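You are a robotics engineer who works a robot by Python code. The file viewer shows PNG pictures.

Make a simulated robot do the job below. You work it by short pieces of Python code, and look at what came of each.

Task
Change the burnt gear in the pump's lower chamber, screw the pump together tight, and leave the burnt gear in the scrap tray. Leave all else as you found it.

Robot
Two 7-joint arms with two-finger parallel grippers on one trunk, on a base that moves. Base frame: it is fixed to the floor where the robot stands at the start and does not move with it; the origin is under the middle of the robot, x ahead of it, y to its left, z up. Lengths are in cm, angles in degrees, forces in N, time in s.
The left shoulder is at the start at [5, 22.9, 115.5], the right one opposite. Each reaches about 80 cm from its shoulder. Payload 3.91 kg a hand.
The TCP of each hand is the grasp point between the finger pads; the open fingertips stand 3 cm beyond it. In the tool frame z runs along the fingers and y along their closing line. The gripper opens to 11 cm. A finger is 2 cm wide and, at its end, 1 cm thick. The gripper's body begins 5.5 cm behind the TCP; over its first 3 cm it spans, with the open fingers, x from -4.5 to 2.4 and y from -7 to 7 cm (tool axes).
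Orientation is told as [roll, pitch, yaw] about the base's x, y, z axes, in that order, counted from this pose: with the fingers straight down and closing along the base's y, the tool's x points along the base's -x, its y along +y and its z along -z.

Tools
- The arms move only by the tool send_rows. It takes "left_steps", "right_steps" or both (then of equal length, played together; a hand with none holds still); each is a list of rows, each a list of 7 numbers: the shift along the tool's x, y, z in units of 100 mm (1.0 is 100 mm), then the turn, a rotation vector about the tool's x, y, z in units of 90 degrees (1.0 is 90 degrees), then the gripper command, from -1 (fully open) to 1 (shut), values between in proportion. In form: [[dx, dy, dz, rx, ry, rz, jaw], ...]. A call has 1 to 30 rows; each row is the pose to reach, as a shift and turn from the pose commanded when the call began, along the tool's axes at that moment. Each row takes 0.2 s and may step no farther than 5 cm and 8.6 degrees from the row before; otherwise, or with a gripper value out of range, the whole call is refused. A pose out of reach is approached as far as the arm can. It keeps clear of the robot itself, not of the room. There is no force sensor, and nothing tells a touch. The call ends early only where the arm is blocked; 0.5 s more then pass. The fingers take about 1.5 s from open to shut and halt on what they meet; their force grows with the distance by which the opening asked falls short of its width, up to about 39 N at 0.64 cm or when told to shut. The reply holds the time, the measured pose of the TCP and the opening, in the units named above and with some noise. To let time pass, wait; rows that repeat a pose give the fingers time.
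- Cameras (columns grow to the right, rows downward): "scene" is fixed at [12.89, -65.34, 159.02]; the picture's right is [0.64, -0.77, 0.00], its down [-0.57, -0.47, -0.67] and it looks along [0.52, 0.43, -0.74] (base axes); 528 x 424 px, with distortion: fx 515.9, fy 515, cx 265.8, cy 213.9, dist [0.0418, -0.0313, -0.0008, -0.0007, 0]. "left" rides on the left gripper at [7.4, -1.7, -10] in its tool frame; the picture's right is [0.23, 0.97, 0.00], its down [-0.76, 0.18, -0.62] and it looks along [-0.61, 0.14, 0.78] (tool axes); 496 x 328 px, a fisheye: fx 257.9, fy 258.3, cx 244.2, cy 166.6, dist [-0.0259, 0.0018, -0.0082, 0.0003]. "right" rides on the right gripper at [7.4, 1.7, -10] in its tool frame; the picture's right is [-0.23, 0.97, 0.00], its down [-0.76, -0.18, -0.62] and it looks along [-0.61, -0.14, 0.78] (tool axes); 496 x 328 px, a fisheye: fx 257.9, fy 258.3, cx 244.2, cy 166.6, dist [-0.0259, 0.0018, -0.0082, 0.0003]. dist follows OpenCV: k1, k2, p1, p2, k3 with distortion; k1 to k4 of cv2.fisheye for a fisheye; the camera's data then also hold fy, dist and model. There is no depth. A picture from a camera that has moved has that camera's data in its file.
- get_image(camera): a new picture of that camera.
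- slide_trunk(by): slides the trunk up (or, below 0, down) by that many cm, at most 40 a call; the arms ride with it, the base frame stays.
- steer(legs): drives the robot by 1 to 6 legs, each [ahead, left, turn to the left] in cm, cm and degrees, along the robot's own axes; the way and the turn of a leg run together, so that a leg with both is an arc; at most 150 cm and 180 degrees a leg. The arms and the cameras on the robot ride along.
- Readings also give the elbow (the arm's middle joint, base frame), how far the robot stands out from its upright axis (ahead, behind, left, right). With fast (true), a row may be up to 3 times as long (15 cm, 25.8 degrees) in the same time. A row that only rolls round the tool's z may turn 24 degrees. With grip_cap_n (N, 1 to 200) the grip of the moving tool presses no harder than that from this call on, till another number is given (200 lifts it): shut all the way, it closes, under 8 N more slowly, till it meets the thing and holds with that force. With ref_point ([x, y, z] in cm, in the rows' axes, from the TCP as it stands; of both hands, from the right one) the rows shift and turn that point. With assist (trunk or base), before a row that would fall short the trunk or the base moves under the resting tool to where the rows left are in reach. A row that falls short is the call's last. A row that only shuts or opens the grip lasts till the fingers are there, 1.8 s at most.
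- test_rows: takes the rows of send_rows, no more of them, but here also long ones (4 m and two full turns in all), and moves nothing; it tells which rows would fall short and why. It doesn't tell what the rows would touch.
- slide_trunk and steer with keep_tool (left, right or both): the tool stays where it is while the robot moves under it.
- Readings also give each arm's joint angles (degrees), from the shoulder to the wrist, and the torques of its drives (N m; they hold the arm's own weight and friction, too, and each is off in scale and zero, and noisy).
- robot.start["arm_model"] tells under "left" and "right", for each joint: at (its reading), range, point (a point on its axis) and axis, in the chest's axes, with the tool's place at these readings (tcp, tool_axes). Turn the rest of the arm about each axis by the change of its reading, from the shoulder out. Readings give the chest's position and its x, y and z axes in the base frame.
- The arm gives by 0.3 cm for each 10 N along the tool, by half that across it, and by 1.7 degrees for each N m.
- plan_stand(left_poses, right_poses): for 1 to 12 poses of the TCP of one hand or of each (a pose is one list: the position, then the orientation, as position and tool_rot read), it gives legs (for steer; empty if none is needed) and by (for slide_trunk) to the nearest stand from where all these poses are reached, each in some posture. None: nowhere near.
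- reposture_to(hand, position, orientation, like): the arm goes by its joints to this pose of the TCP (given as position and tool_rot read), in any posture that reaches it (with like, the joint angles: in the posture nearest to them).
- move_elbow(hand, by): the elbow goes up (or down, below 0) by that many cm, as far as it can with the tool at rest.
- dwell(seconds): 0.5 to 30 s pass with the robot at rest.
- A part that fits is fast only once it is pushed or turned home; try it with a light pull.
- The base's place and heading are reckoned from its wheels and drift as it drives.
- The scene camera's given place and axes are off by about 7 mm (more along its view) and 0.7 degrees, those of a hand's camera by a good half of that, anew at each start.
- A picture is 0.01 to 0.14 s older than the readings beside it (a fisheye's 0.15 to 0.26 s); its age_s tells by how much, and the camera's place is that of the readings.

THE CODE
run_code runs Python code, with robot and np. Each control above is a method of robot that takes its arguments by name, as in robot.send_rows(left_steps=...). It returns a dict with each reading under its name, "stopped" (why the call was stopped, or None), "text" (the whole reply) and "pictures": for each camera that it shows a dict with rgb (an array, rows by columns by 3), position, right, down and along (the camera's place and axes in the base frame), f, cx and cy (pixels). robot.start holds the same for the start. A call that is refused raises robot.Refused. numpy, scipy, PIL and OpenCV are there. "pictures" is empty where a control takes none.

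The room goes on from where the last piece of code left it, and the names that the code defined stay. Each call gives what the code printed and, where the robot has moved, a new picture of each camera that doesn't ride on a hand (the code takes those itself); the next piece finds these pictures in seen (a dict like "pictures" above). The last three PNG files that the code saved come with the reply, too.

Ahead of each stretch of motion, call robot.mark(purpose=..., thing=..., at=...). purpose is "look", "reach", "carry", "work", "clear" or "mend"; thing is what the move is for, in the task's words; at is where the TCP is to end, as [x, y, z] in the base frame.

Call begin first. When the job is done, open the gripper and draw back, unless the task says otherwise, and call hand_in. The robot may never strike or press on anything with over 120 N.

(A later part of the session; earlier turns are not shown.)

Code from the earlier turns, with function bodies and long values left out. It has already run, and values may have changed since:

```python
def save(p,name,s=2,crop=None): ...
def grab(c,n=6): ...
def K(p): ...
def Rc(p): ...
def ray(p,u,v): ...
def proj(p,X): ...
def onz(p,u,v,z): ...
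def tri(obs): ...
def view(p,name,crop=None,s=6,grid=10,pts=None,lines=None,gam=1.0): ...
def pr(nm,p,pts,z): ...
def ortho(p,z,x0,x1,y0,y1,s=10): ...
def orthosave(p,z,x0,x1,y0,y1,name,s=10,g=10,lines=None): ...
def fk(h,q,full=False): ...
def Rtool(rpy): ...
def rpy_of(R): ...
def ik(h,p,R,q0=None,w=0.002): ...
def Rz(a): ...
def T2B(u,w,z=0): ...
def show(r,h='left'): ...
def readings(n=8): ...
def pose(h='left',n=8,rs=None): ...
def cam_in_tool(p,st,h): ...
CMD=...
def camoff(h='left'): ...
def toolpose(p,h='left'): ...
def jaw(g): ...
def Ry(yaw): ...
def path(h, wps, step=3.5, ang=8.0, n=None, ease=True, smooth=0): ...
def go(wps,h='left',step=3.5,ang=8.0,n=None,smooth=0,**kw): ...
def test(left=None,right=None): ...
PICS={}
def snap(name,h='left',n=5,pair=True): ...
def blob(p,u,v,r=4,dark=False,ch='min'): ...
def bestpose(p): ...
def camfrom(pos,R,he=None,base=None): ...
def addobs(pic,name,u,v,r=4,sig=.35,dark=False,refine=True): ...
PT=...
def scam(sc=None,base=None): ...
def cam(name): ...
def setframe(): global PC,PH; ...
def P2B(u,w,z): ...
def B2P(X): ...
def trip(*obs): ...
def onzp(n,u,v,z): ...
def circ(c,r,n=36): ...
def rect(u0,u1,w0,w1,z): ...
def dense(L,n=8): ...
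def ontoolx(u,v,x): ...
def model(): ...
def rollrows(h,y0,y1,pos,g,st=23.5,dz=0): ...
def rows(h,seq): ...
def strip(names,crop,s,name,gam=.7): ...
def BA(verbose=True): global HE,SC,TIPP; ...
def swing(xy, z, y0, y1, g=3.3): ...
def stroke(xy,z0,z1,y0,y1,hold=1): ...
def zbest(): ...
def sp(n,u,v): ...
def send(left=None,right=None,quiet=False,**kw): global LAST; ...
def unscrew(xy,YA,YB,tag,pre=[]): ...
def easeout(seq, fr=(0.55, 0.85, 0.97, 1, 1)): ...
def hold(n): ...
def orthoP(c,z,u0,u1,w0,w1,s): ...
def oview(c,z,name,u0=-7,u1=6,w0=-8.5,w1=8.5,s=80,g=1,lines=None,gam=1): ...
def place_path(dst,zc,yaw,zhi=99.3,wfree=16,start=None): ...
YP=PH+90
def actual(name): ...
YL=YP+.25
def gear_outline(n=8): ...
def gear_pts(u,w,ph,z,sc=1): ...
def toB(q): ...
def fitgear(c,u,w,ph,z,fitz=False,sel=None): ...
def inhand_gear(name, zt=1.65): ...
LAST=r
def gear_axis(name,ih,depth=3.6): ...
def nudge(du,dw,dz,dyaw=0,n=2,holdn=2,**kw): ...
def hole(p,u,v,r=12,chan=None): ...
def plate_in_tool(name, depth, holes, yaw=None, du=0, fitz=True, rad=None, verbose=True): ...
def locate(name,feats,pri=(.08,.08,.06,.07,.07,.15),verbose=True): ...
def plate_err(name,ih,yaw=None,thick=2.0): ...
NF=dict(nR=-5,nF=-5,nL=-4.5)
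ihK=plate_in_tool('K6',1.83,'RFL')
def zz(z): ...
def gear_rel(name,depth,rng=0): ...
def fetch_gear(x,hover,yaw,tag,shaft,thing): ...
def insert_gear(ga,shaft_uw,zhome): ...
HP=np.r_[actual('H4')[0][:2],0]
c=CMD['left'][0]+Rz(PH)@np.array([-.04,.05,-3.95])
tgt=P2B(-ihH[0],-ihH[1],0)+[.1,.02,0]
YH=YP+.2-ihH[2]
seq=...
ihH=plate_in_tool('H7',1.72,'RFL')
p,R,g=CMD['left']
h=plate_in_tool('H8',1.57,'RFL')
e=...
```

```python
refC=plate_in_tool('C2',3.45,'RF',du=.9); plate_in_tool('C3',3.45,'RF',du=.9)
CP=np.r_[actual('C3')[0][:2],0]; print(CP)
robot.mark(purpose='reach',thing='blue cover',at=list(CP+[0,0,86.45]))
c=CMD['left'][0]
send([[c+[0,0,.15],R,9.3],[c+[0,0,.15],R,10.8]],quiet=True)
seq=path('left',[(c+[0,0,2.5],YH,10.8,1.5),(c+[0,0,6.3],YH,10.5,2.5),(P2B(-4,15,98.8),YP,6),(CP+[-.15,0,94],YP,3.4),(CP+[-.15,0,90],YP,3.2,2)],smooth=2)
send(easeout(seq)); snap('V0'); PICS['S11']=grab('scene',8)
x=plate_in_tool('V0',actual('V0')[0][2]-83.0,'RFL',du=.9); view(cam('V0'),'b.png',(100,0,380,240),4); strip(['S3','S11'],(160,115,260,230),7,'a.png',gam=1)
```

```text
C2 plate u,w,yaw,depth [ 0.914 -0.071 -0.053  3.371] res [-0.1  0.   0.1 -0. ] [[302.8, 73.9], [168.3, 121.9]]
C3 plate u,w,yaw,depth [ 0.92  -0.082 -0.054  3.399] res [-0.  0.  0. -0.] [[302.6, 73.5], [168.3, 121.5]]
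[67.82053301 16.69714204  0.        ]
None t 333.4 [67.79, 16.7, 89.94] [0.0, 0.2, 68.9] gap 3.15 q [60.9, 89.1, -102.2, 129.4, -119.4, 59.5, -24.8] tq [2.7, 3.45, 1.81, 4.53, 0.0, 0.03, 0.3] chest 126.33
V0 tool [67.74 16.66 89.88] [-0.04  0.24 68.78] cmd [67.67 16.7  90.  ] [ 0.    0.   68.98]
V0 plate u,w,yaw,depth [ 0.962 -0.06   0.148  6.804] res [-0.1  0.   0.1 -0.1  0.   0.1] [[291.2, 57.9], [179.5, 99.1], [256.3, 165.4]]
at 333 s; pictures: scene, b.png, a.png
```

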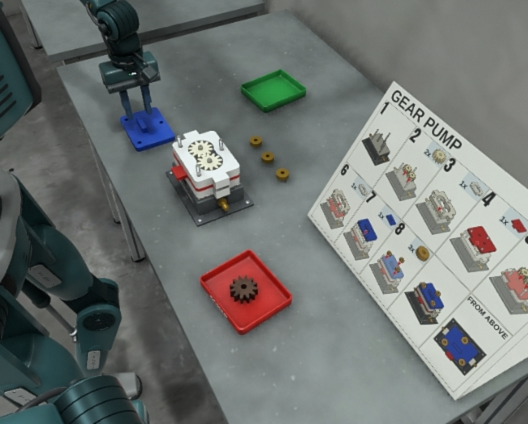

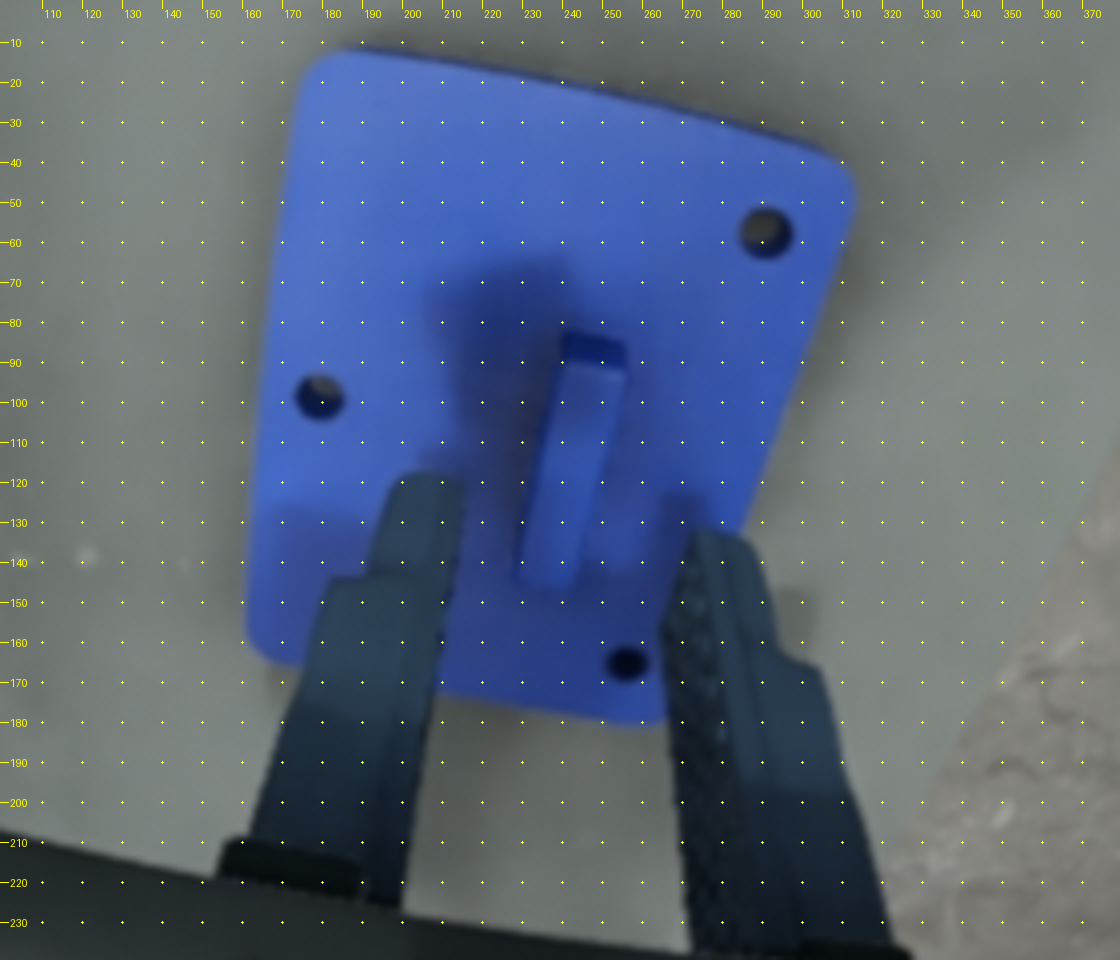

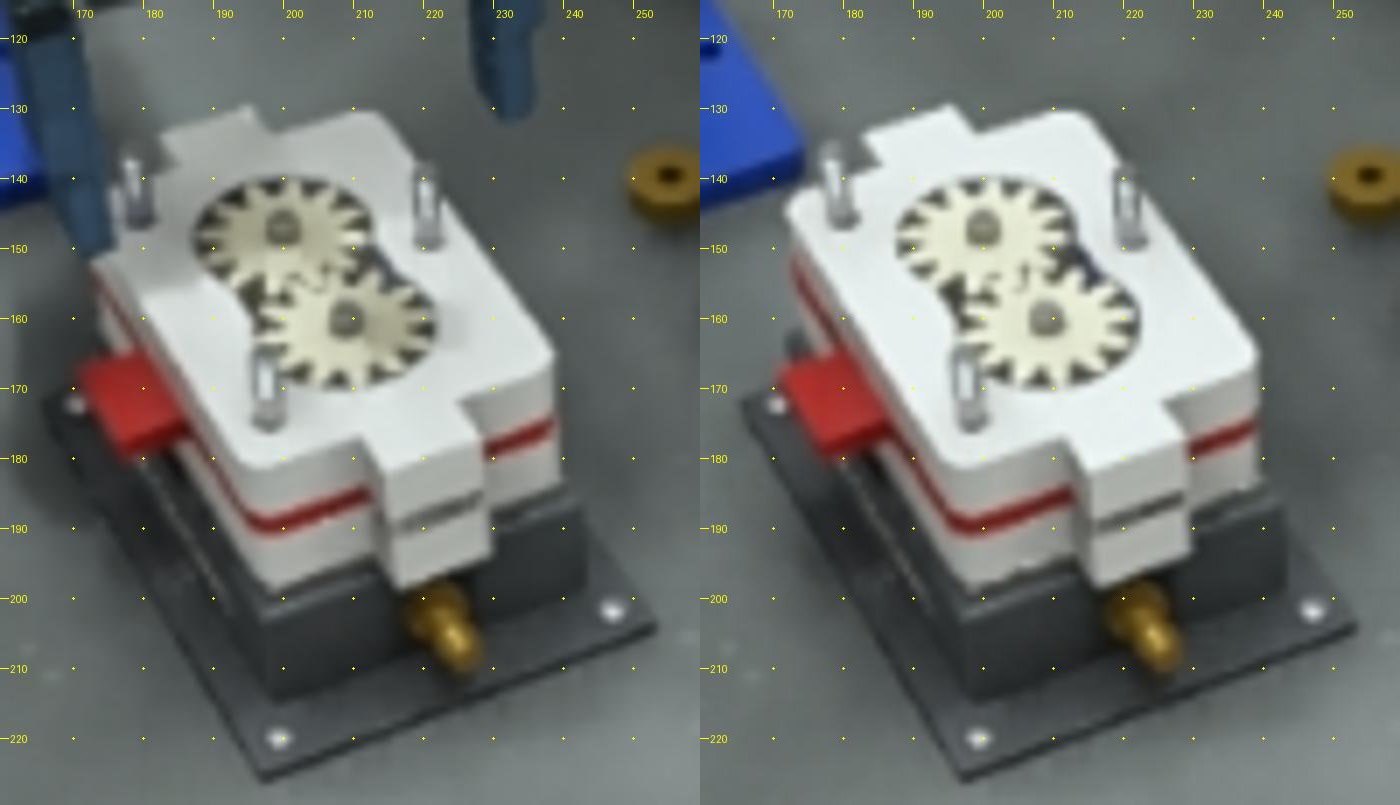

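```python
c=CMD['left'][0]+Rz(PH)@np.array([.02,0,-3.38])
go([(c+[0,0,1.2],YP,2.8,2.2),(c,YP,2.4,.6)],quiet=True)
send([[c,Ry(YP),0]]); snap('V1'); ihC=plate_in_tool('V1',3.4,'RF',du=.9)
tgt=P2B(-ihC[0],-ihC[1],0)+[.08,-.03,0]; YV=YP+.25-ihC[2]
robot.mark(purpose='carry',thing='blue cover',at=list(tgt+[0,0,95.95]))
seq=path('left',[(c+[0,0,1.5],YP,0,.8),(c+[0,0,11],YP,0,3),(P2B(-4.5,18,100.6),YV,0,3),(tgt+[0,0,100.6],YV,0,3),(tgt+[0,0,99.1],YV,0,1.0)],smooth=2)
send(easeout(seq)); snap('V2')
view(cam('V2'),'b.png',(60,0,380,240),4,pts=[PT[k] for k in PT])
ihC=plate_in_tool('V2',3.4,'RF',du=.9); locate('V2',dict(NF,s1=4.5)); plate_err('V2',ihC,thick=1.1)
```

```text
None t 335.3 [67.74, 16.65, 86.49] [-0.2, -0.3, 68.9] gap 1.12 q [57.3, 84.7, -104.3, 124.9, -124.3, 55.4, -21.5] tq [3.11, 4.46, 2.5, 4.92, 0.1, 0.19, 0.2] chest 126.33
V1 tool [67.72 16.68 86.37] [-0.28 -0.25 68.76] cmd [67.69 16.69 86.62] [ 0.    0.   68.98]
V1 plate u,w,yaw,depth [ 0.922 -0.09  -0.107  3.343] res [-0.  0.  0. -0.] [[302.9, 73.8], [168.1, 121.8]]
None t 339.2 [63.46, -7.4, 98.87] [-0.2, 0.1, 68.7] gap 1.13 q [77.9, 44.2, -92.9, 120.8, -103.6, 84.6, 4.2] tq [8.09, 0.33, 4.76, 3.67, 0.01, 0.1, 0.24] chest 126.24
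V2 tool [63.51 -7.49 98.98] [-0.2   0.27 68.83] cmd [63.62 -7.46 99.1 ] [ 0.    0.   69.33]
V2 plate u,w,yaw,depth [ 0.92  -0.084 -0.072  3.332] res [-0.1  0.   0.1 -0. ] [[302.9, 73.9], [168.1, 122.0]]
V2 res [-0.   0.  -0.1 -0.1 -0.   0.1  0.1 -0. ] d [ 0.01 -0.02  0.04 -0.01 -0.01  0.  ] P-frame [-0.958  0.05  98.964] rpy [-0.22  0.19 89.8 ] off [-0.13  0.01 -0.14]
{'R': [-0.04, -0.04, 94.54], 'F': [-0.02, -0.07, 94.55], 'L': [0.0, -0.04, 94.51]} mean [-0.021 -0.048 94.532] yaw err -0.27
at 339 s; pictures: scene, b.png
```

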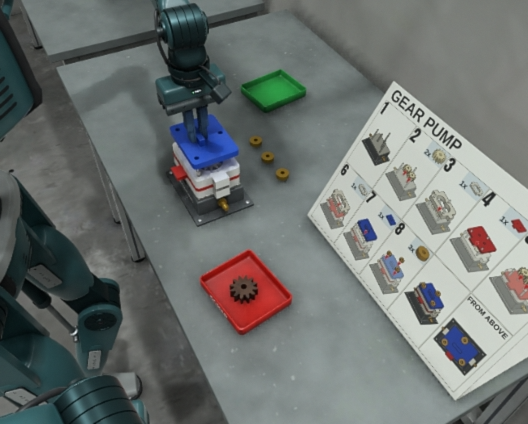

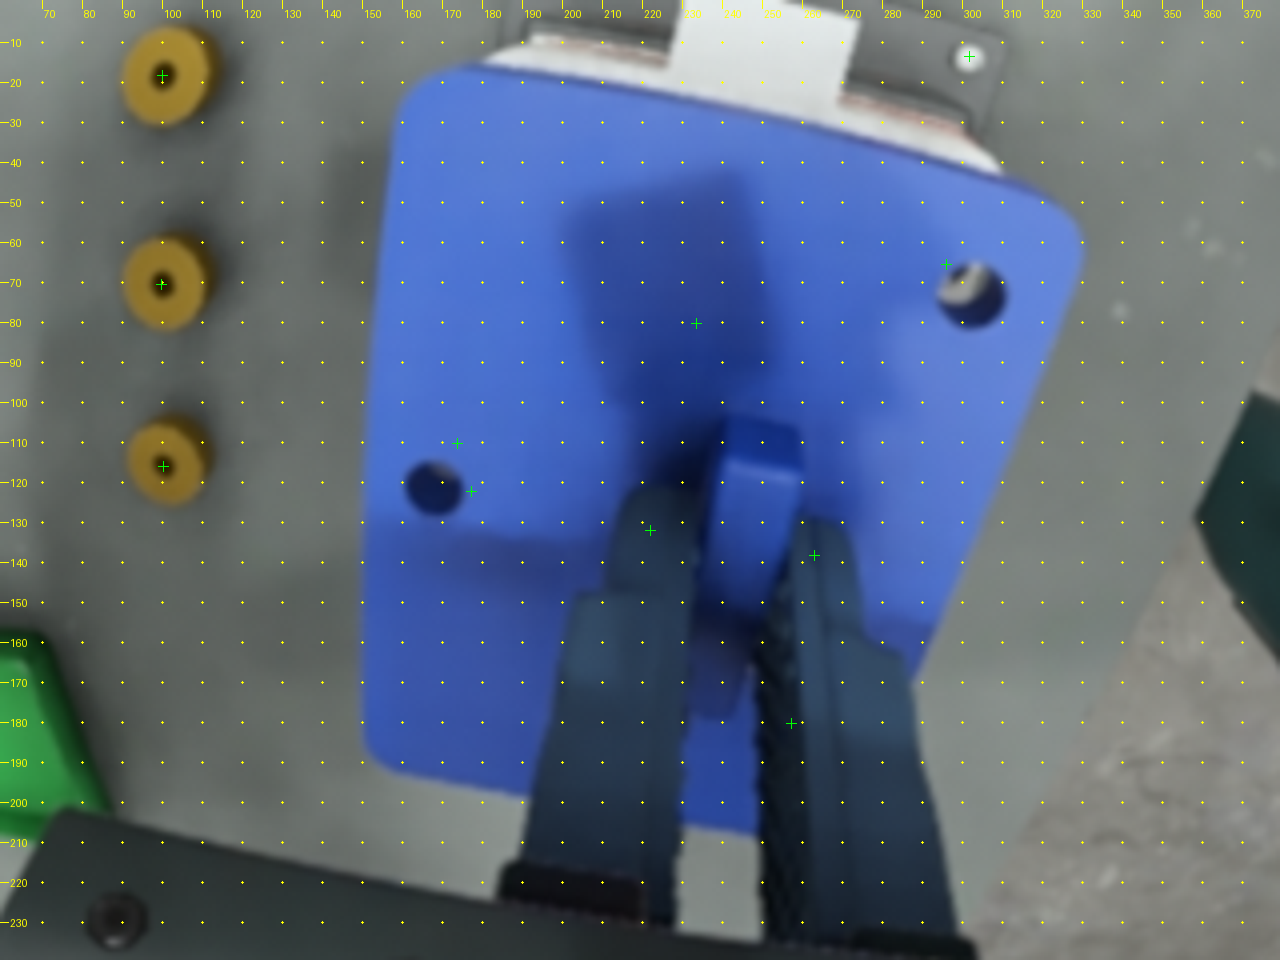

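```python
robot.mark(purpose='work',thing='blue cover',at=list(tgt+[0,0,95.95]))
p,R,g=CMD['left']; xy0=(p+Rz(PH)@np.array([.02,.02,0]))[:2]; R=Rz(.25)@R
send(path('left',[(zz(98.7),R,0,.25),(zz(97.8),R,0,.27)])); e=zbest()-CMD['left'][0][2]; print(e)
if e<.2:
    send(path('left',[(zz(96.8),R,0,.5),(zz(95.7),R,0,.23)])+[[zz(95.7),R,0]]); print(zbest()-CMD['left'][0][2])
snap('V3'); view(cam('V3'),'a.png',(100,0,380,240),4); view(cam('C1'),'b.png',(100,0,380,240),4)
```

```text
None t 340.5 [63.62, -7.34, 97.73] [-0.2, 0.1, 69.3] gap 1.13 q [76.4, 44.1, -93.7, 120.0, -105.3, 83.4, 4.3] tq [8.53, 0.5, 4.41, 3.36, 0.02, 0.03, 0.2] chest 126.24
-0.08380900915804546
None t 342.2 [63.39, -7.41, 95.96] [-0.2, -0.4, 69.4] gap 1.13 q [74.6, 43.3, -94.9, 118.6, -107.6, 82.3, 4.3] tq [7.22, -0.14, 2.72, 2.03, -0.02, -0.12, 0.17] chest 126.26
0.2719696824837854
V3 tool [63.45 -7.38 95.97] [-0.12 -0.28 69.28] cmd [63.65 -7.45 95.7 ] [ 0.    0.   69.58]
at 342 s; pictures: scene, a.png, b.png
```

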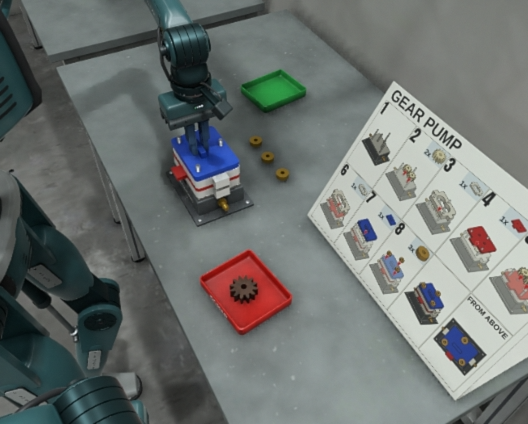

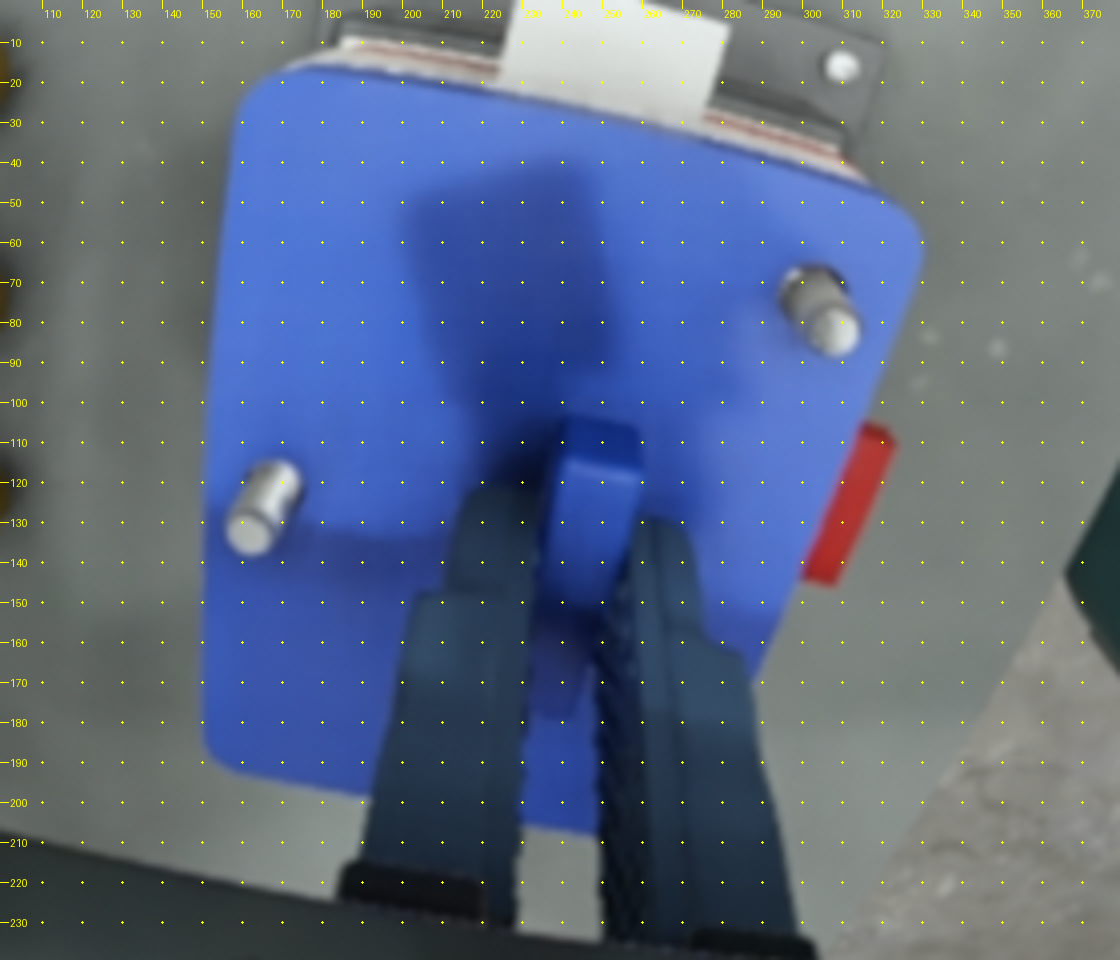

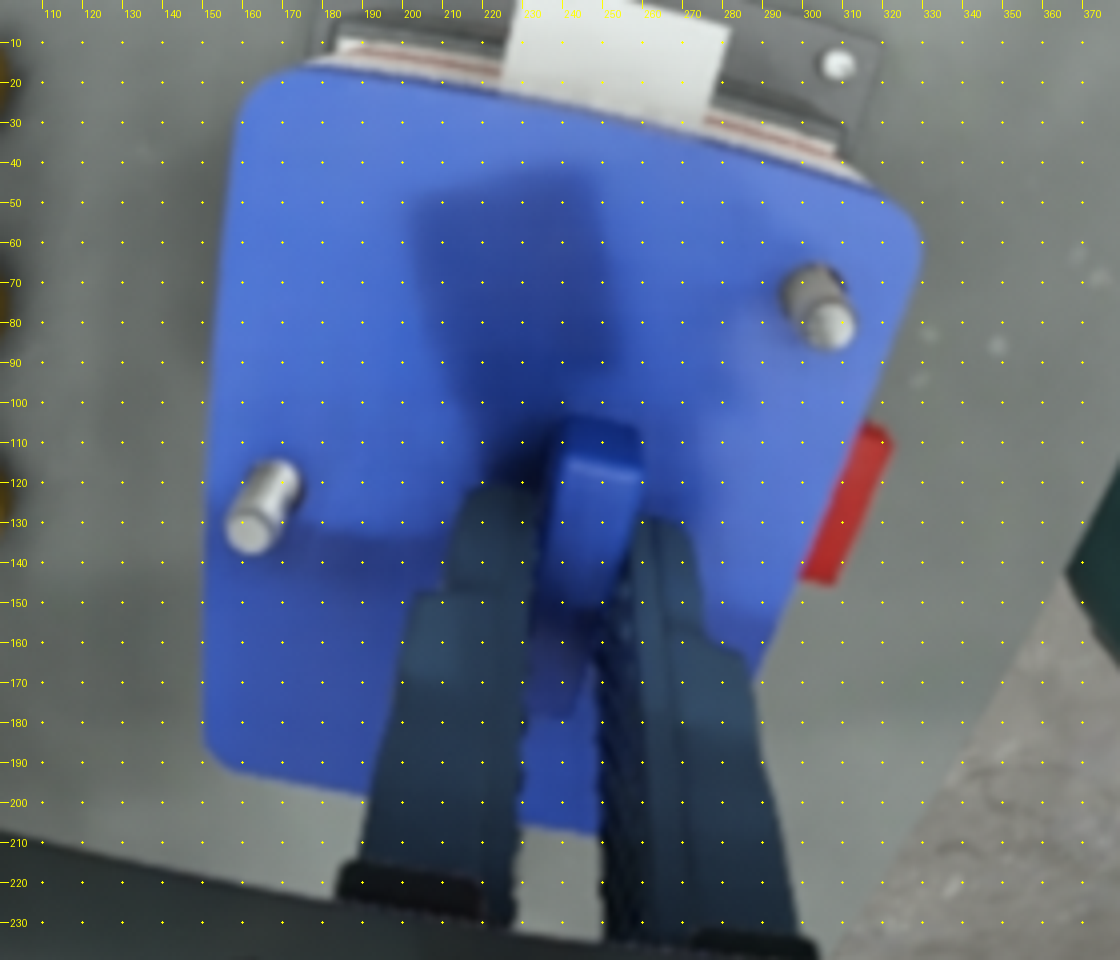

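```python
def nut_rel(name,depth):
    c=camfrom(PC+[0,0,100],Ry(YP)); uv=proj(c,PC+[0,0,100-depth])[0]; u,v=blob(PICS[name],*uv,.62*258/np.hypot(8,10+depth),dark=True,ch='mean')
    u,v=hole(PICS[name],u,v,r=.8*258/np.hypot(8,10+depth))
    x=B2P(onz(c,u,v,100-depth))[:2]; print(name,'nut px',round(u,1),round(v,1),'rel',x.round(3)); return x
def hover_nut(k,yaw,lift):
    n=np.r_[PT['n'+k][:2],0]+[-.05,.03,0]; c=CMD['left'][0]
    return lift+[(n+[0,0,96],yaw-18,4.2),(n+[0,0,88.6],yaw,4.2,2.5)]
robot.mark(purpose='reach',thing='left thumb nut',at=[*PT['nL'][:2],85.6])
c=CMD['left'][0]
send([[c+[0,0,.25],R,1.3],[c+[0,0,.25],R,2.6]],quiet=True)
seq=path('left',hover_nut('L',190,[(c+[0,0,3.5],YV+2,3,1.8),(P2B(9,5,99.5),140,4)]),smooth=1)
test(seq); send(easeout(seq)); snap('M0'); x=nut_rel('M0',actual('M0')[0][2]-83.44)
view(cam('M0'),'a.png',(160,50,340,200),5)
```

```text
every row is in reach
None t 347.6 [81.26, -5.85, 88.46] [0.3, 0.1, -170.4] gap 4.12 q [64.9, 44.6, -87.1, 82.3, -106.1, 73.0, 87.2] tq [9.75, 2.67, 4.08, 3.93, -0.03, 0.16, 0.19] chest 126.52
M0 tool [81.23 -5.85 88.51] [   0.14   -0.02 -170.42] cmd [81.29 -5.84 88.6 ] [   0.    0. -170.]
M0 nut px 242.8 120.7 rel [-0.053 -0.14 ]
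at 348 s; pictures: scene, a.png
```

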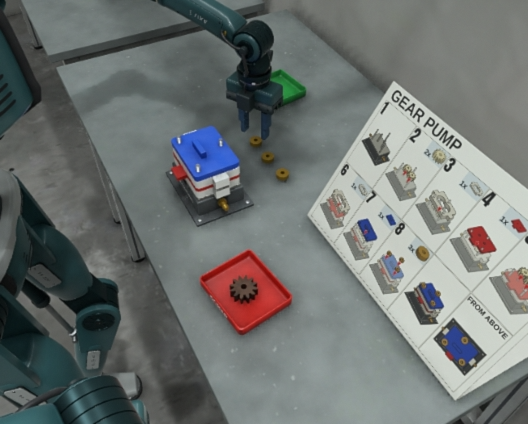

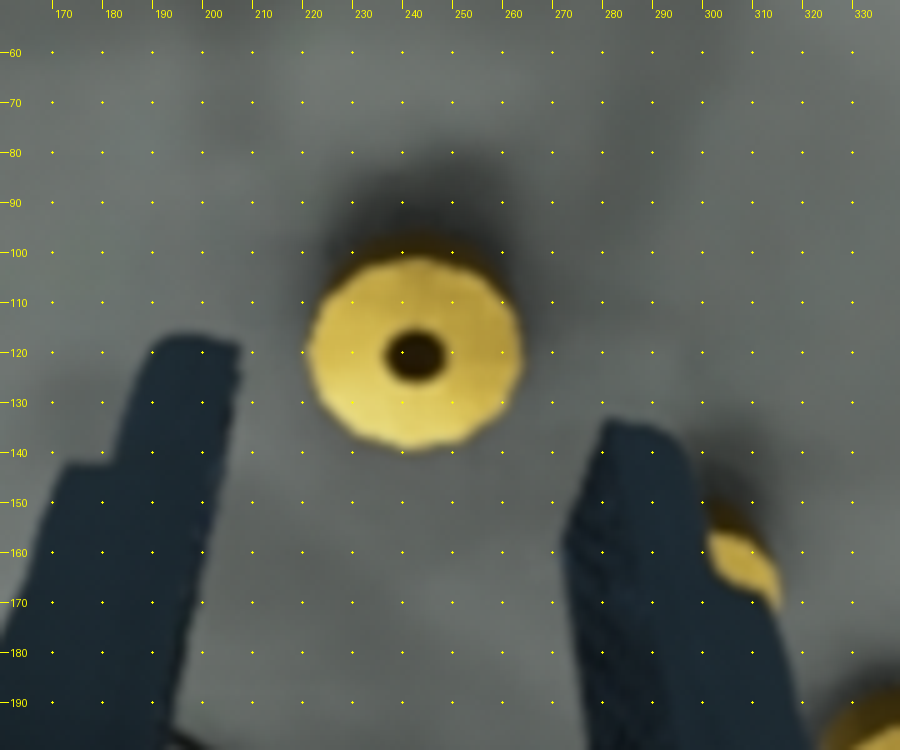

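```python
def fetch_nut(k,x,hover,yaw,YB,tag,thing):
    c=CMD['left'][0]+Rz(yaw-90)@np.array([x[0],x[1],0])+[0,0,85.62-actual(hover)[0][2]]
    go([(c+[0,0,1],yaw,3.8,2),(c,yaw,3.5,.5)],quiet=True)
    send([[c,Ry(yaw),0]]); snap(tag+'1'); dep=actual(tag+'1')[0][2]-83.44; ih=nut_rel(tag+'1',dep); print('depth',dep)
    tgt=np.r_[PT[k][:2],0]-Rz(YB-90)@np.r_[ih,0]+[.03,-.05,0]
    robot.mark(purpose='carry',thing=thing,at=list(tgt+[0,0,96.7]))
    seq=path('left',[(c+[0,0,1.5],yaw,0,.8),(c+[0,0,11.5],yaw+(YB-yaw)*.4,0,3.3),(tgt+[0,0,100],YB,0,3),(tgt+[0,0,98.2],YB,0,1.0)],smooth=2)
    send(easeout(seq)); snap(tag+'2'); return nut_rel(tag+'2',dep),dep
YA,YB=-93,222
ih,dep=fetch_nut('L',x,'M0',190,YB,'M','left thumb nut')
view(cam('M2'),'a.png',s=3,grid=20,pts=[PT[k] for k in PT])
```

```text
None t 349.4 [81.45, -5.93, 85.56] [0.3, 0.0, -170.4] gap 2.53 q [62.4, 42.5, -87.6, 77.9, -107.0, 69.9, 85.6] tq [9.66, 1.63, 3.76, 3.29, 0.03, 0.16, 0.19] chest 126.52
M1 tool [81.59 -6.02 85.63] [   0.19   -0.03 -170.37] cmd [81.44 -5.86 85.75] [   0.    0. -170.]
M1 nut px 241.0 147.7 rel [-0.     0.049]
depth 2.1448699776386064
None t 352.9 [63.04, -2.29, 98.05] [0.1, -0.1, -138.5] gap 2.51 q [67.1, 53.7, -84.9, 129.1, -108.8, 87.9, 154.7] tq [6.98, 1.68, 3.46, 4.41, 0.14, 0.2, 0.18] chest 126.34
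M2 tool [63.09 -2.34 98.  ] [   0.12   -0.21 -138.45] cmd [63.09 -2.36 98.2 ] [   0.    0. -138.]
M2 nut px 240.7 147.4 rel [0.017 0.035]
at 353 s; pictures: scene, a.png
```

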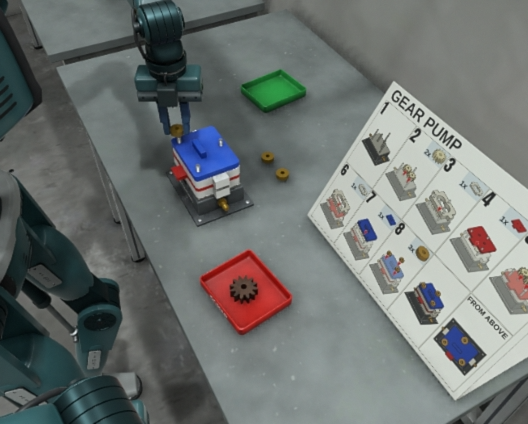

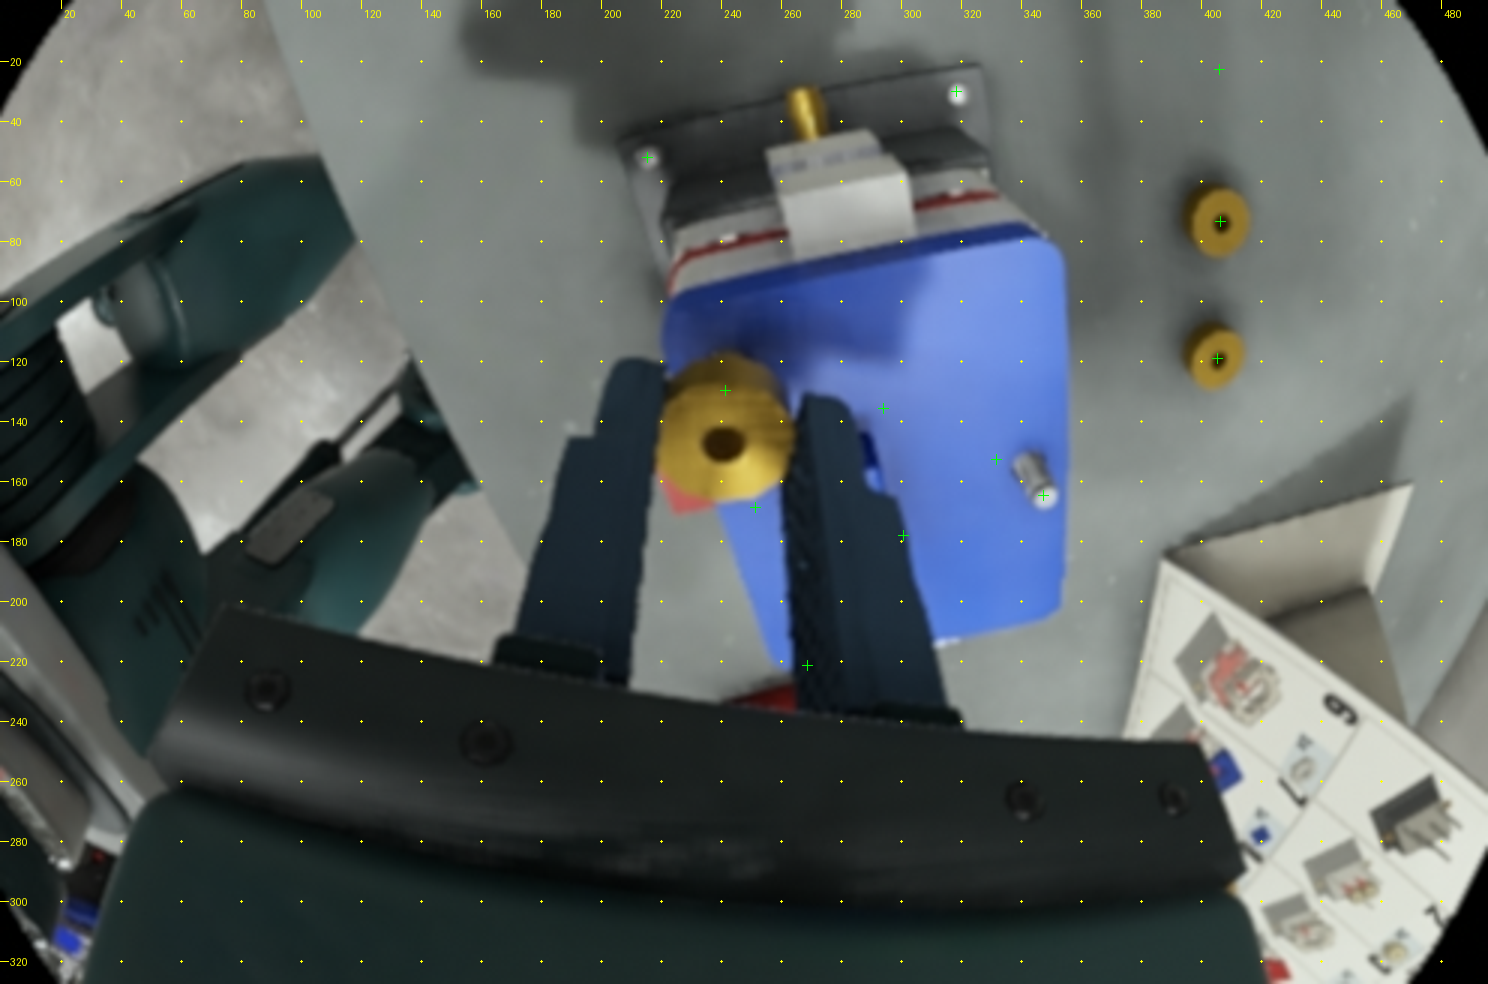

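```python
def nut_err(name,k,ih,dep):
    pa,Ra=actual(name); q=pa+Ra@Ry(YP).T@Rz(PH)@np.array([ih[0],ih[1],-dep-1.5]); e=q-PT[k]; print('nut bottom - stud top',e.round(3)); return e
locate('M2',dict(s2=4.5,s4=4.5,F=4.5,nF=-4,nR=-3.5)); e=nut_err('M2','L',ih,dep)
robot.mark(purpose='work',thing='left thumb nut',at=[*PT['L'][:2],96.25])
def seat_nut(e):
    p,R,g=CMD['left']; assert np.abs(e[:2]).max()<.3
    q=p-np.r_[e[:2],.15]
    send(path('left',[(q,R,0,.15),(np.r_[q[:2],97.2],R,0,.25)])); d=zbest()-CMD['left'][0][2]; print('z err',d)
    if d>.2: return False
    send(path('left',[(np.r_[q[:2],96.55],R,0,.22)])+[[np.r_[q[:2],96.55],R,0]]); print('z',zbest()); return True
ok=seat_nut(e); snap('M3'); strip(['M2','M3','Ts3'],(210,110,272,172),6,'b.png')
```

```text
M2 res [ 0.  -0.3  0.1 -0.1 -0.   0.2 -0.1  0.  -0.1 -0.1] d [-0.01  0.11 -0.01  0.04 -0.01 -0.09] P-frame [-3.276  4.794 98.036] rpy [   0.07   -0.14 -117.5 ] off [-0.06  0.16 -0.16]
nut bottom - stud top [-0.036  0.121  0.46 ]
None t 354.2 [63.12, -2.36, 97.19] [0.0, -0.1, -138.6] gap 2.51 q [66.1, 53.2, -85.5, 128.2, -110.3, 87.1, 154.5] tq [6.83, 1.44, 3.63, 4.01, 0.08, -0.11, 0.16] chest 126.34
z err -0.010073410994522192
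None t 355.1 [63.06, -2.32, 96.9] [0.1, 0.0, -138.5] gap 2.51 q [65.7, 53.1, -85.7, 127.9, -110.8, 86.9, 154.4] tq [5.33, -0.6, 1.96, 2.31, -0.39, -1.14, 0.28] chest 126.37
z 96.90382533053949
M3 tool [63.17 -2.37 96.94] [   0.06   -0.09 -138.39] cmd [63.13 -2.48 96.55] [   0.    0. -138.]
at 355 s; pictures: scene, b.png
```

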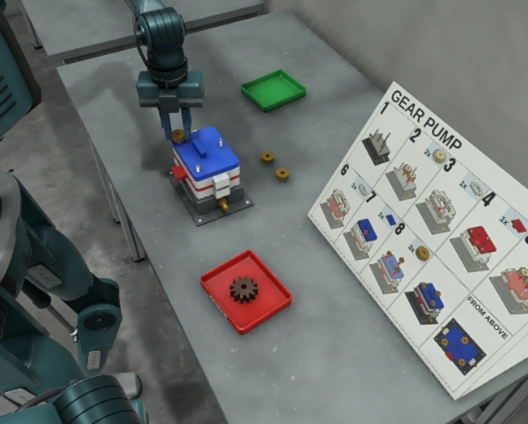

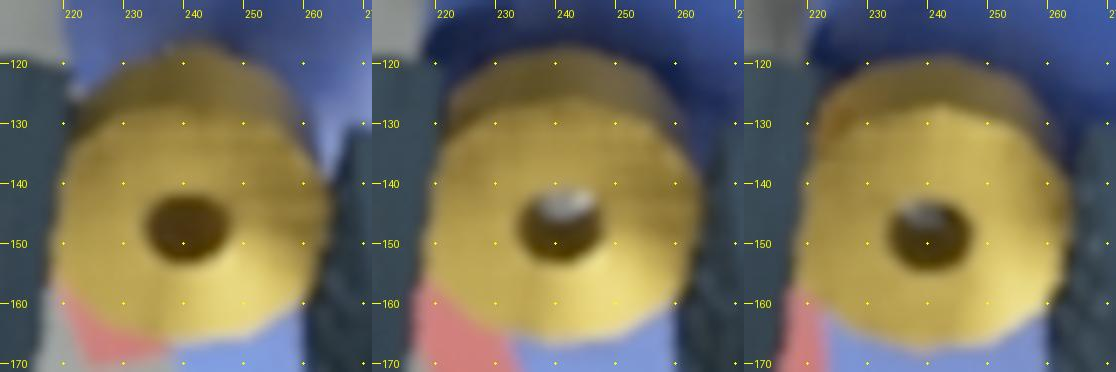

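```python
xy=PT['L'][:2]+[.04,-.07]
seq=[[np.r_[xy,96.55],Ry(YB-8),0]]+rollrows('left',YB-8,YA,np.r_[xy,96.55],0)+[[np.r_[xy,96.55],Ry(YA),0]]
test(seq); send(seq); snap('M4'); print(zbest())
strip(['M3','M4'],(210,110,272,172),7,'b.png')
```

```text
every row is in reach
None t 358.5 [62.99, -2.32, 96.74] [0.2, 0.0, -93.0] gap 2.51 q [89.7, 50.5, -112.9, 128.1, -105.0, 72.2, -155.0] tq [6.06, -1.89, 1.79, 2.83, -0.05, -0.62, 0.18] chest 126.35
M4 tool [63.1  -2.28 96.77] [  0.15  -0.02 -92.87] cmd [63.07 -2.41 96.55] [  0.   0. -93.]
96.74956488944278
at 359 s; pictures: scene, b.png
```

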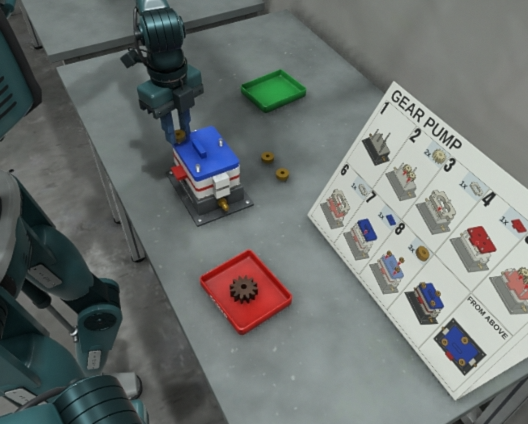

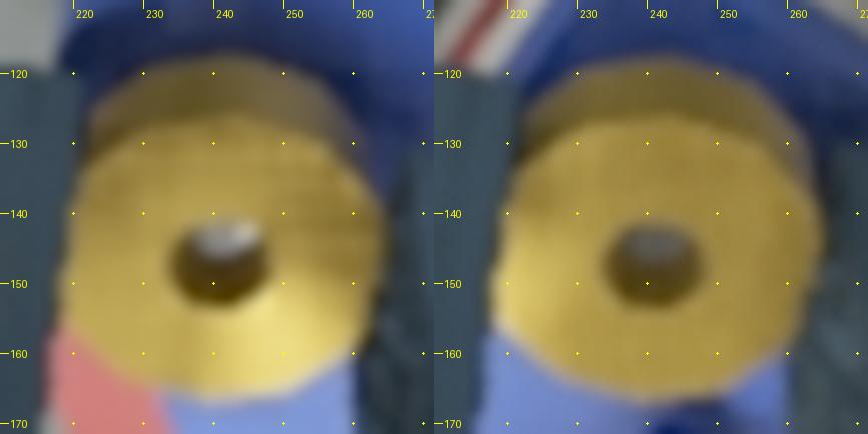

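```python
def run_down(xy,YA,YB,tag,z=96.82,n=3):
    names=[]
    for k in range(n):
        send(swing(xy,z,YA,YB),quiet=True)
        send(stroke(xy,z,z-.18,YB,YA,hold=1)); snap(tag+str(k)); names.append(tag+str(k)); z-=.13
        if abs(LAST['left_joint torques'][6]-.2)>.35: print('torque!'); break
    return z,names
z,names=run_down(xy,YA,YB,'Md')
strip(['M4']+names+['F1'],(210,110,272,172),5,'b.png')
```

```text
None t 366.5 [63.1, -2.42, 96.64] [0.1, 0.1, -93.6] gap 2.51 q [91.0, 50.1, -114.2, 128.0, -104.4, 71.4, -155.5] tq [6.62, -0.73, 2.26, 2.32, 0.11, 0.06, 0.14] chest 126.13
Md0 tool [63.16 -2.51 96.61] [  0.05   0.04 -93.61] cmd [63.07 -2.41 96.64] [  0.   0. -93.]
None t 374.4 [62.92, -2.35, 96.47] [0.0, 0.1, -93.4] gap 2.49 q [90.1, 50.0, -114.2, 127.5, -105.2, 71.1, -155.4] tq [6.57, -0.54, 2.46, 2.85, 0.17, 0.0, 0.13] chest 126.46
Md1 tool [63.14 -2.39 96.47] [  0.07   0.25 -93.53] cmd [63.07 -2.41 96.51] [  0.   0. -93.]
None t 382.7 [63.11, -2.32, 96.34] [0.1, 0.0, -93.5] gap 2.54 q [91.2, 49.8, -115.2, 127.7, -104.7, 70.5, -155.3] tq [6.78, -0.03, 2.34, 2.86, 0.14, -0.14, 0.15] chest 126.28
Md2 tool [63.1  -2.24 96.34] [ -0.1    0.05 -93.48] cmd [63.07 -2.41 96.38] [  0.   0. -93.]
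at 383 s; pictures: scene, b.png
```

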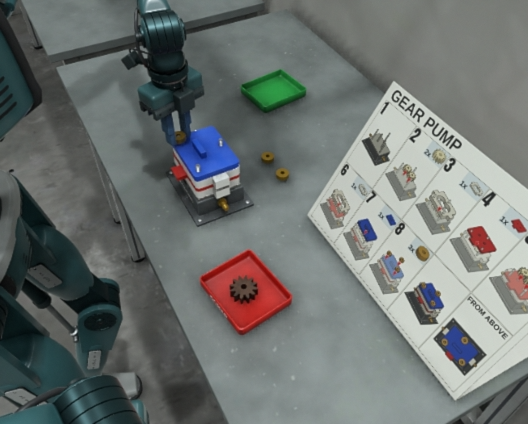

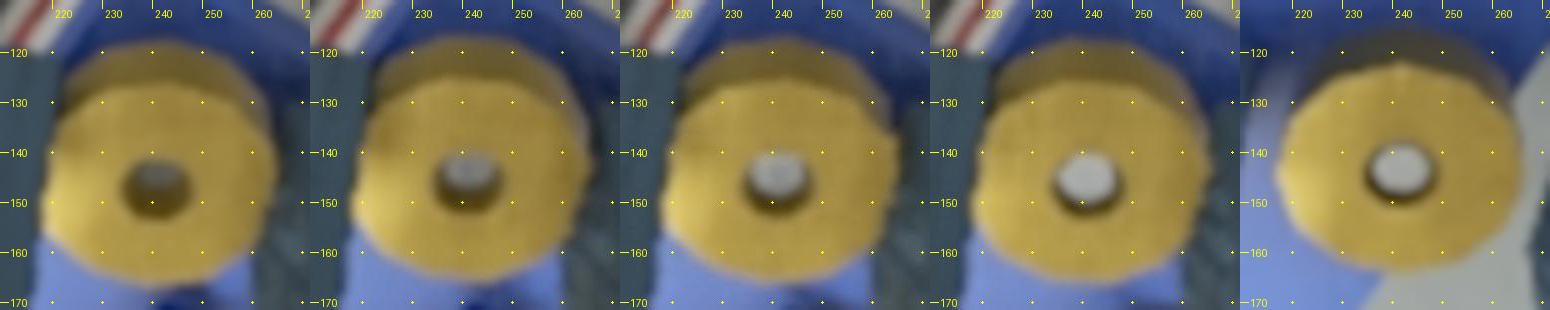

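```python
def yawnow(ref): 
    y=LAST['left_tool_rot'][2]; return y+360*round((ref-y)/360)
send(swing(xy,96.42,YA,YB),quiet=True)
c=np.r_[xy,96.33]
send([[np.r_[xy,96.42],Ry(YB),0],[c,Ry(YB-8),0]]+rollrows('left',YB-8,YB-120,c,0),quiet=True)
y=YB-120
def rep(): print('turned',YB-y,'lag',round(yawnow(y)-y,2),'tq7',LAST['left_joint torques'][6],'gap',LAST['left_finger_gap'],'z',round(zbest(),2))
rep()
while y>YA+20 and LAST['left_joint torques'][6]>-.1:
    y-=20; send([[c,Ry(y+10),0],[c,Ry(y),0]],quiet=True); rep()
snap('Mt'); strip(['Md2','Mt','F1'],(210,110,272,172),6,'b.png')
```

```text
turned 120 lag -0.4 tq7 0.15 gap 2.5 z 96.18
turned 140 lag -0.2 tq7 0.2 gap 2.5 z 96.19
turned 160 lag -0.7 tq7 0.18 gap 2.5 z 96.17
turned 180 lag -0.3 tq7 0.08 gap 2.5 z 96.17
turned 200 lag 0.0 tq7 -0.16 gap 2.5 z 96.17
Mt tool [63.   -2.48 96.35] [-0.04  0.07 21.99] cmd [63.07 -2.41 96.33] [ 0.  0. 22.]
at 391 s; pictures: scene, b.png
```

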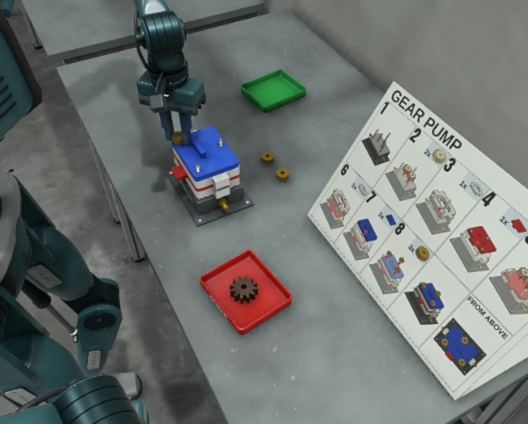

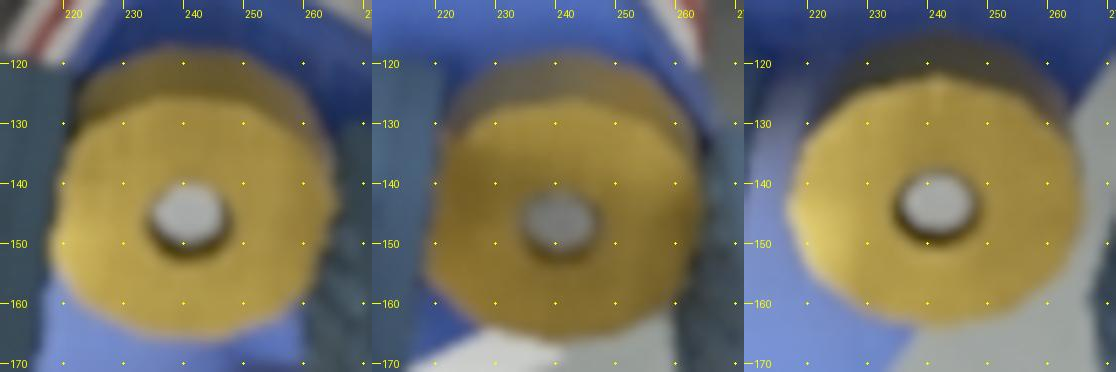

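```python
for i in range(8):
    y-=7; send([[c,Ry(y),0]],quiet=True); rep()
    if LAST['left_finger_gap']>2.6 or LAST['left_joint torques'][6]<-1.0: break
snap('Mu'); strip(['Mt','Mu','F1'],(210,110,272,172),6,'b.png')
```

```text
turned 207 lag 0.2 tq7 -0.3 gap 2.5 z 96.17
turned 214 lag 0.5 tq7 -0.36 gap 2.5 z 96.16
turned 221 lag 0.6 tq7 -0.55 gap 2.51 z 96.17
turned 228 lag 1.1 tq7 -0.63 gap 2.54 z 96.15
turned 235 lag 0.6 tq7 -0.52 gap 2.63 z 96.15
Mu tool [63.06 -2.4  96.25] [ -0.13  -0.01 -12.32] cmd [63.07 -2.41 96.33] [  0.   0. -13.]
at 394 s; pictures: scene, b.png
```

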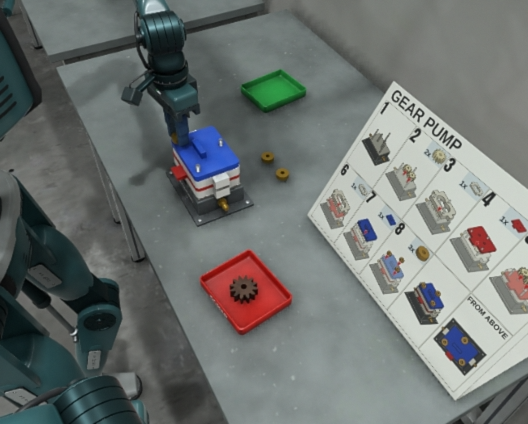

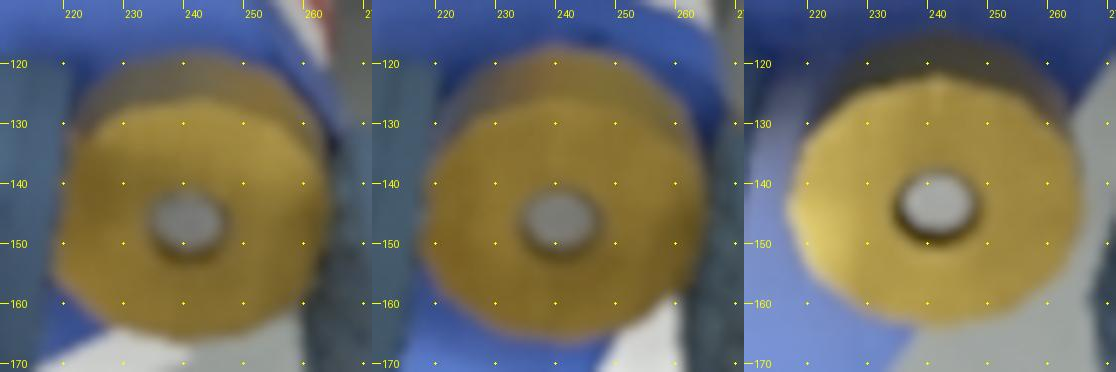

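```python
def to_nut(k,yaw,y0,thing,tag):
    robot.mark(purpose='reach',thing=thing,at=[*PT['n'+k][:2],85.6])
    c=CMD['left'][0].copy(); n=np.r_[PT['n'+k][:2],0]+[.03,-.03,0]
    up=c+[0,0,3.2]; ym=yaw-72
    seq=[[c,Ry(y0),3.4],[c+[0,0,1.4],Ry(y0),3.4],[up,Ry(y0+8),3.8]]+rollrows('left',y0+8,ym,up,4.2)
    keep=list(CMD['left']); CMD['left']=list(seq[-1])
    s2=path('left',[(n+[0,0,97.5],yaw-26,4.2),(n+[0,0,88.6],yaw,4.2,2.8)],smooth=1); s2=easeout(s2); CMD['left']=keep
    send(seq+s2); snap(tag+'0'); return nut_rel(tag+'0',actual(tag+'0')[0][2]-83.44)
x=to_nut('F',195,y,'far thumb nut','W')
view(cam('W0'),'a.png',(160,50,340,200),4)
```

```text
None t 398.7 [79.04, -11.6, 88.46] [0.3, 0.2, -165.5] gap 4.21 q [71.0, 35.8, -94.9, 78.1, -102.4, 71.1, 97.5] tq [10.31, 0.39, 4.38, 2.56, 0.09, 0.1, 0.15] chest 126.2
W0 tool [ 79.24 -11.57  88.51] [   0.27    0.01 -165.53] cmd [ 79.08 -11.39  88.6 ] [   0.    0. -165.]
W0 nut px 240.3 121.4 rel [ 0.093 -0.042]
at 399 s; pictures: scene, a.png
```

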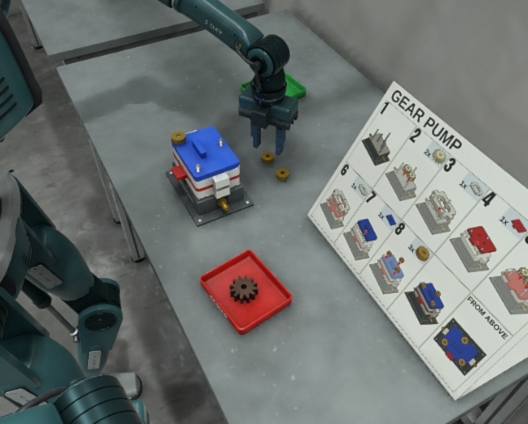

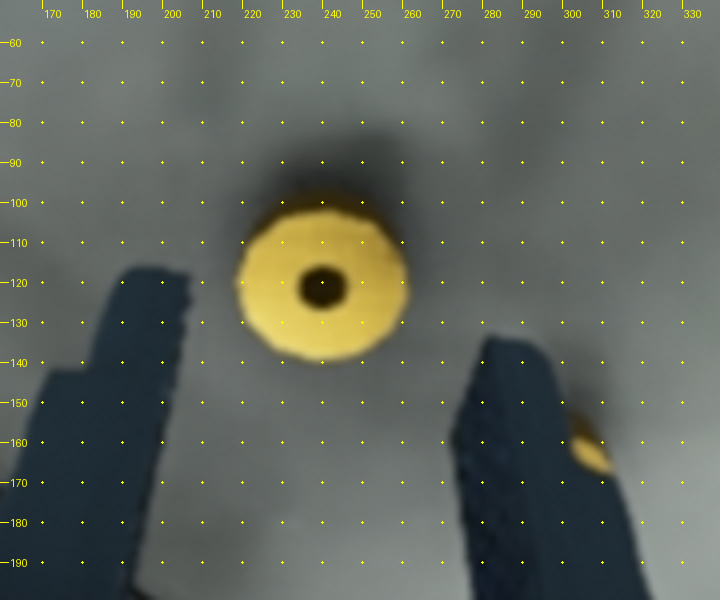

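```python
YA,YB=-87,228
ih,dep=fetch_nut('F',x,'W0',195,YB,'W','far thumb nut')
view(cam('W2'),'a.png',s=3,grid=20,pts=[PT[k] for k in PT])
```

```text
None t 400.6 [78.91, -11.46, 85.63] [0.3, 0.1, -165.5] gap 2.49 q [68.2, 34.1, -95.5, 74.5, -103.6, 68.1, 96.4] tq [10.38, 0.91, 3.52, 2.61, 0.03, 0.11, 0.26] chest 126.2
W1 tool [ 78.91 -11.53  85.5 ] [   0.29    0.05 -165.55] cmd [ 79.09 -11.29  85.74] [   0.    0. -165.]
W1 nut px 241.7 146.1 rel [-0.018 -0.052]
depth 2.1620223445844147
None t 403.7 [67.33, -9.21, 97.99] [0.2, 0.1, -132.2] gap 2.49 q [76.1, 43.1, -91.1, 111.3, -103.6, 83.9, 154.8] tq [8.79, 0.21, 4.41, 3.11, 0.0, 0.11, 0.3] chest 126.49
W2 tool [67.7  -9.11 97.98] [   0.21    0.06 -132.23] cmd [67.7  -9.15 98.2 ] [   0.    0. -132.]
W2 nut px 241.2 146.2 rel [ 0.007 -0.04 ]
at 404 s; pictures: scene, a.png
```

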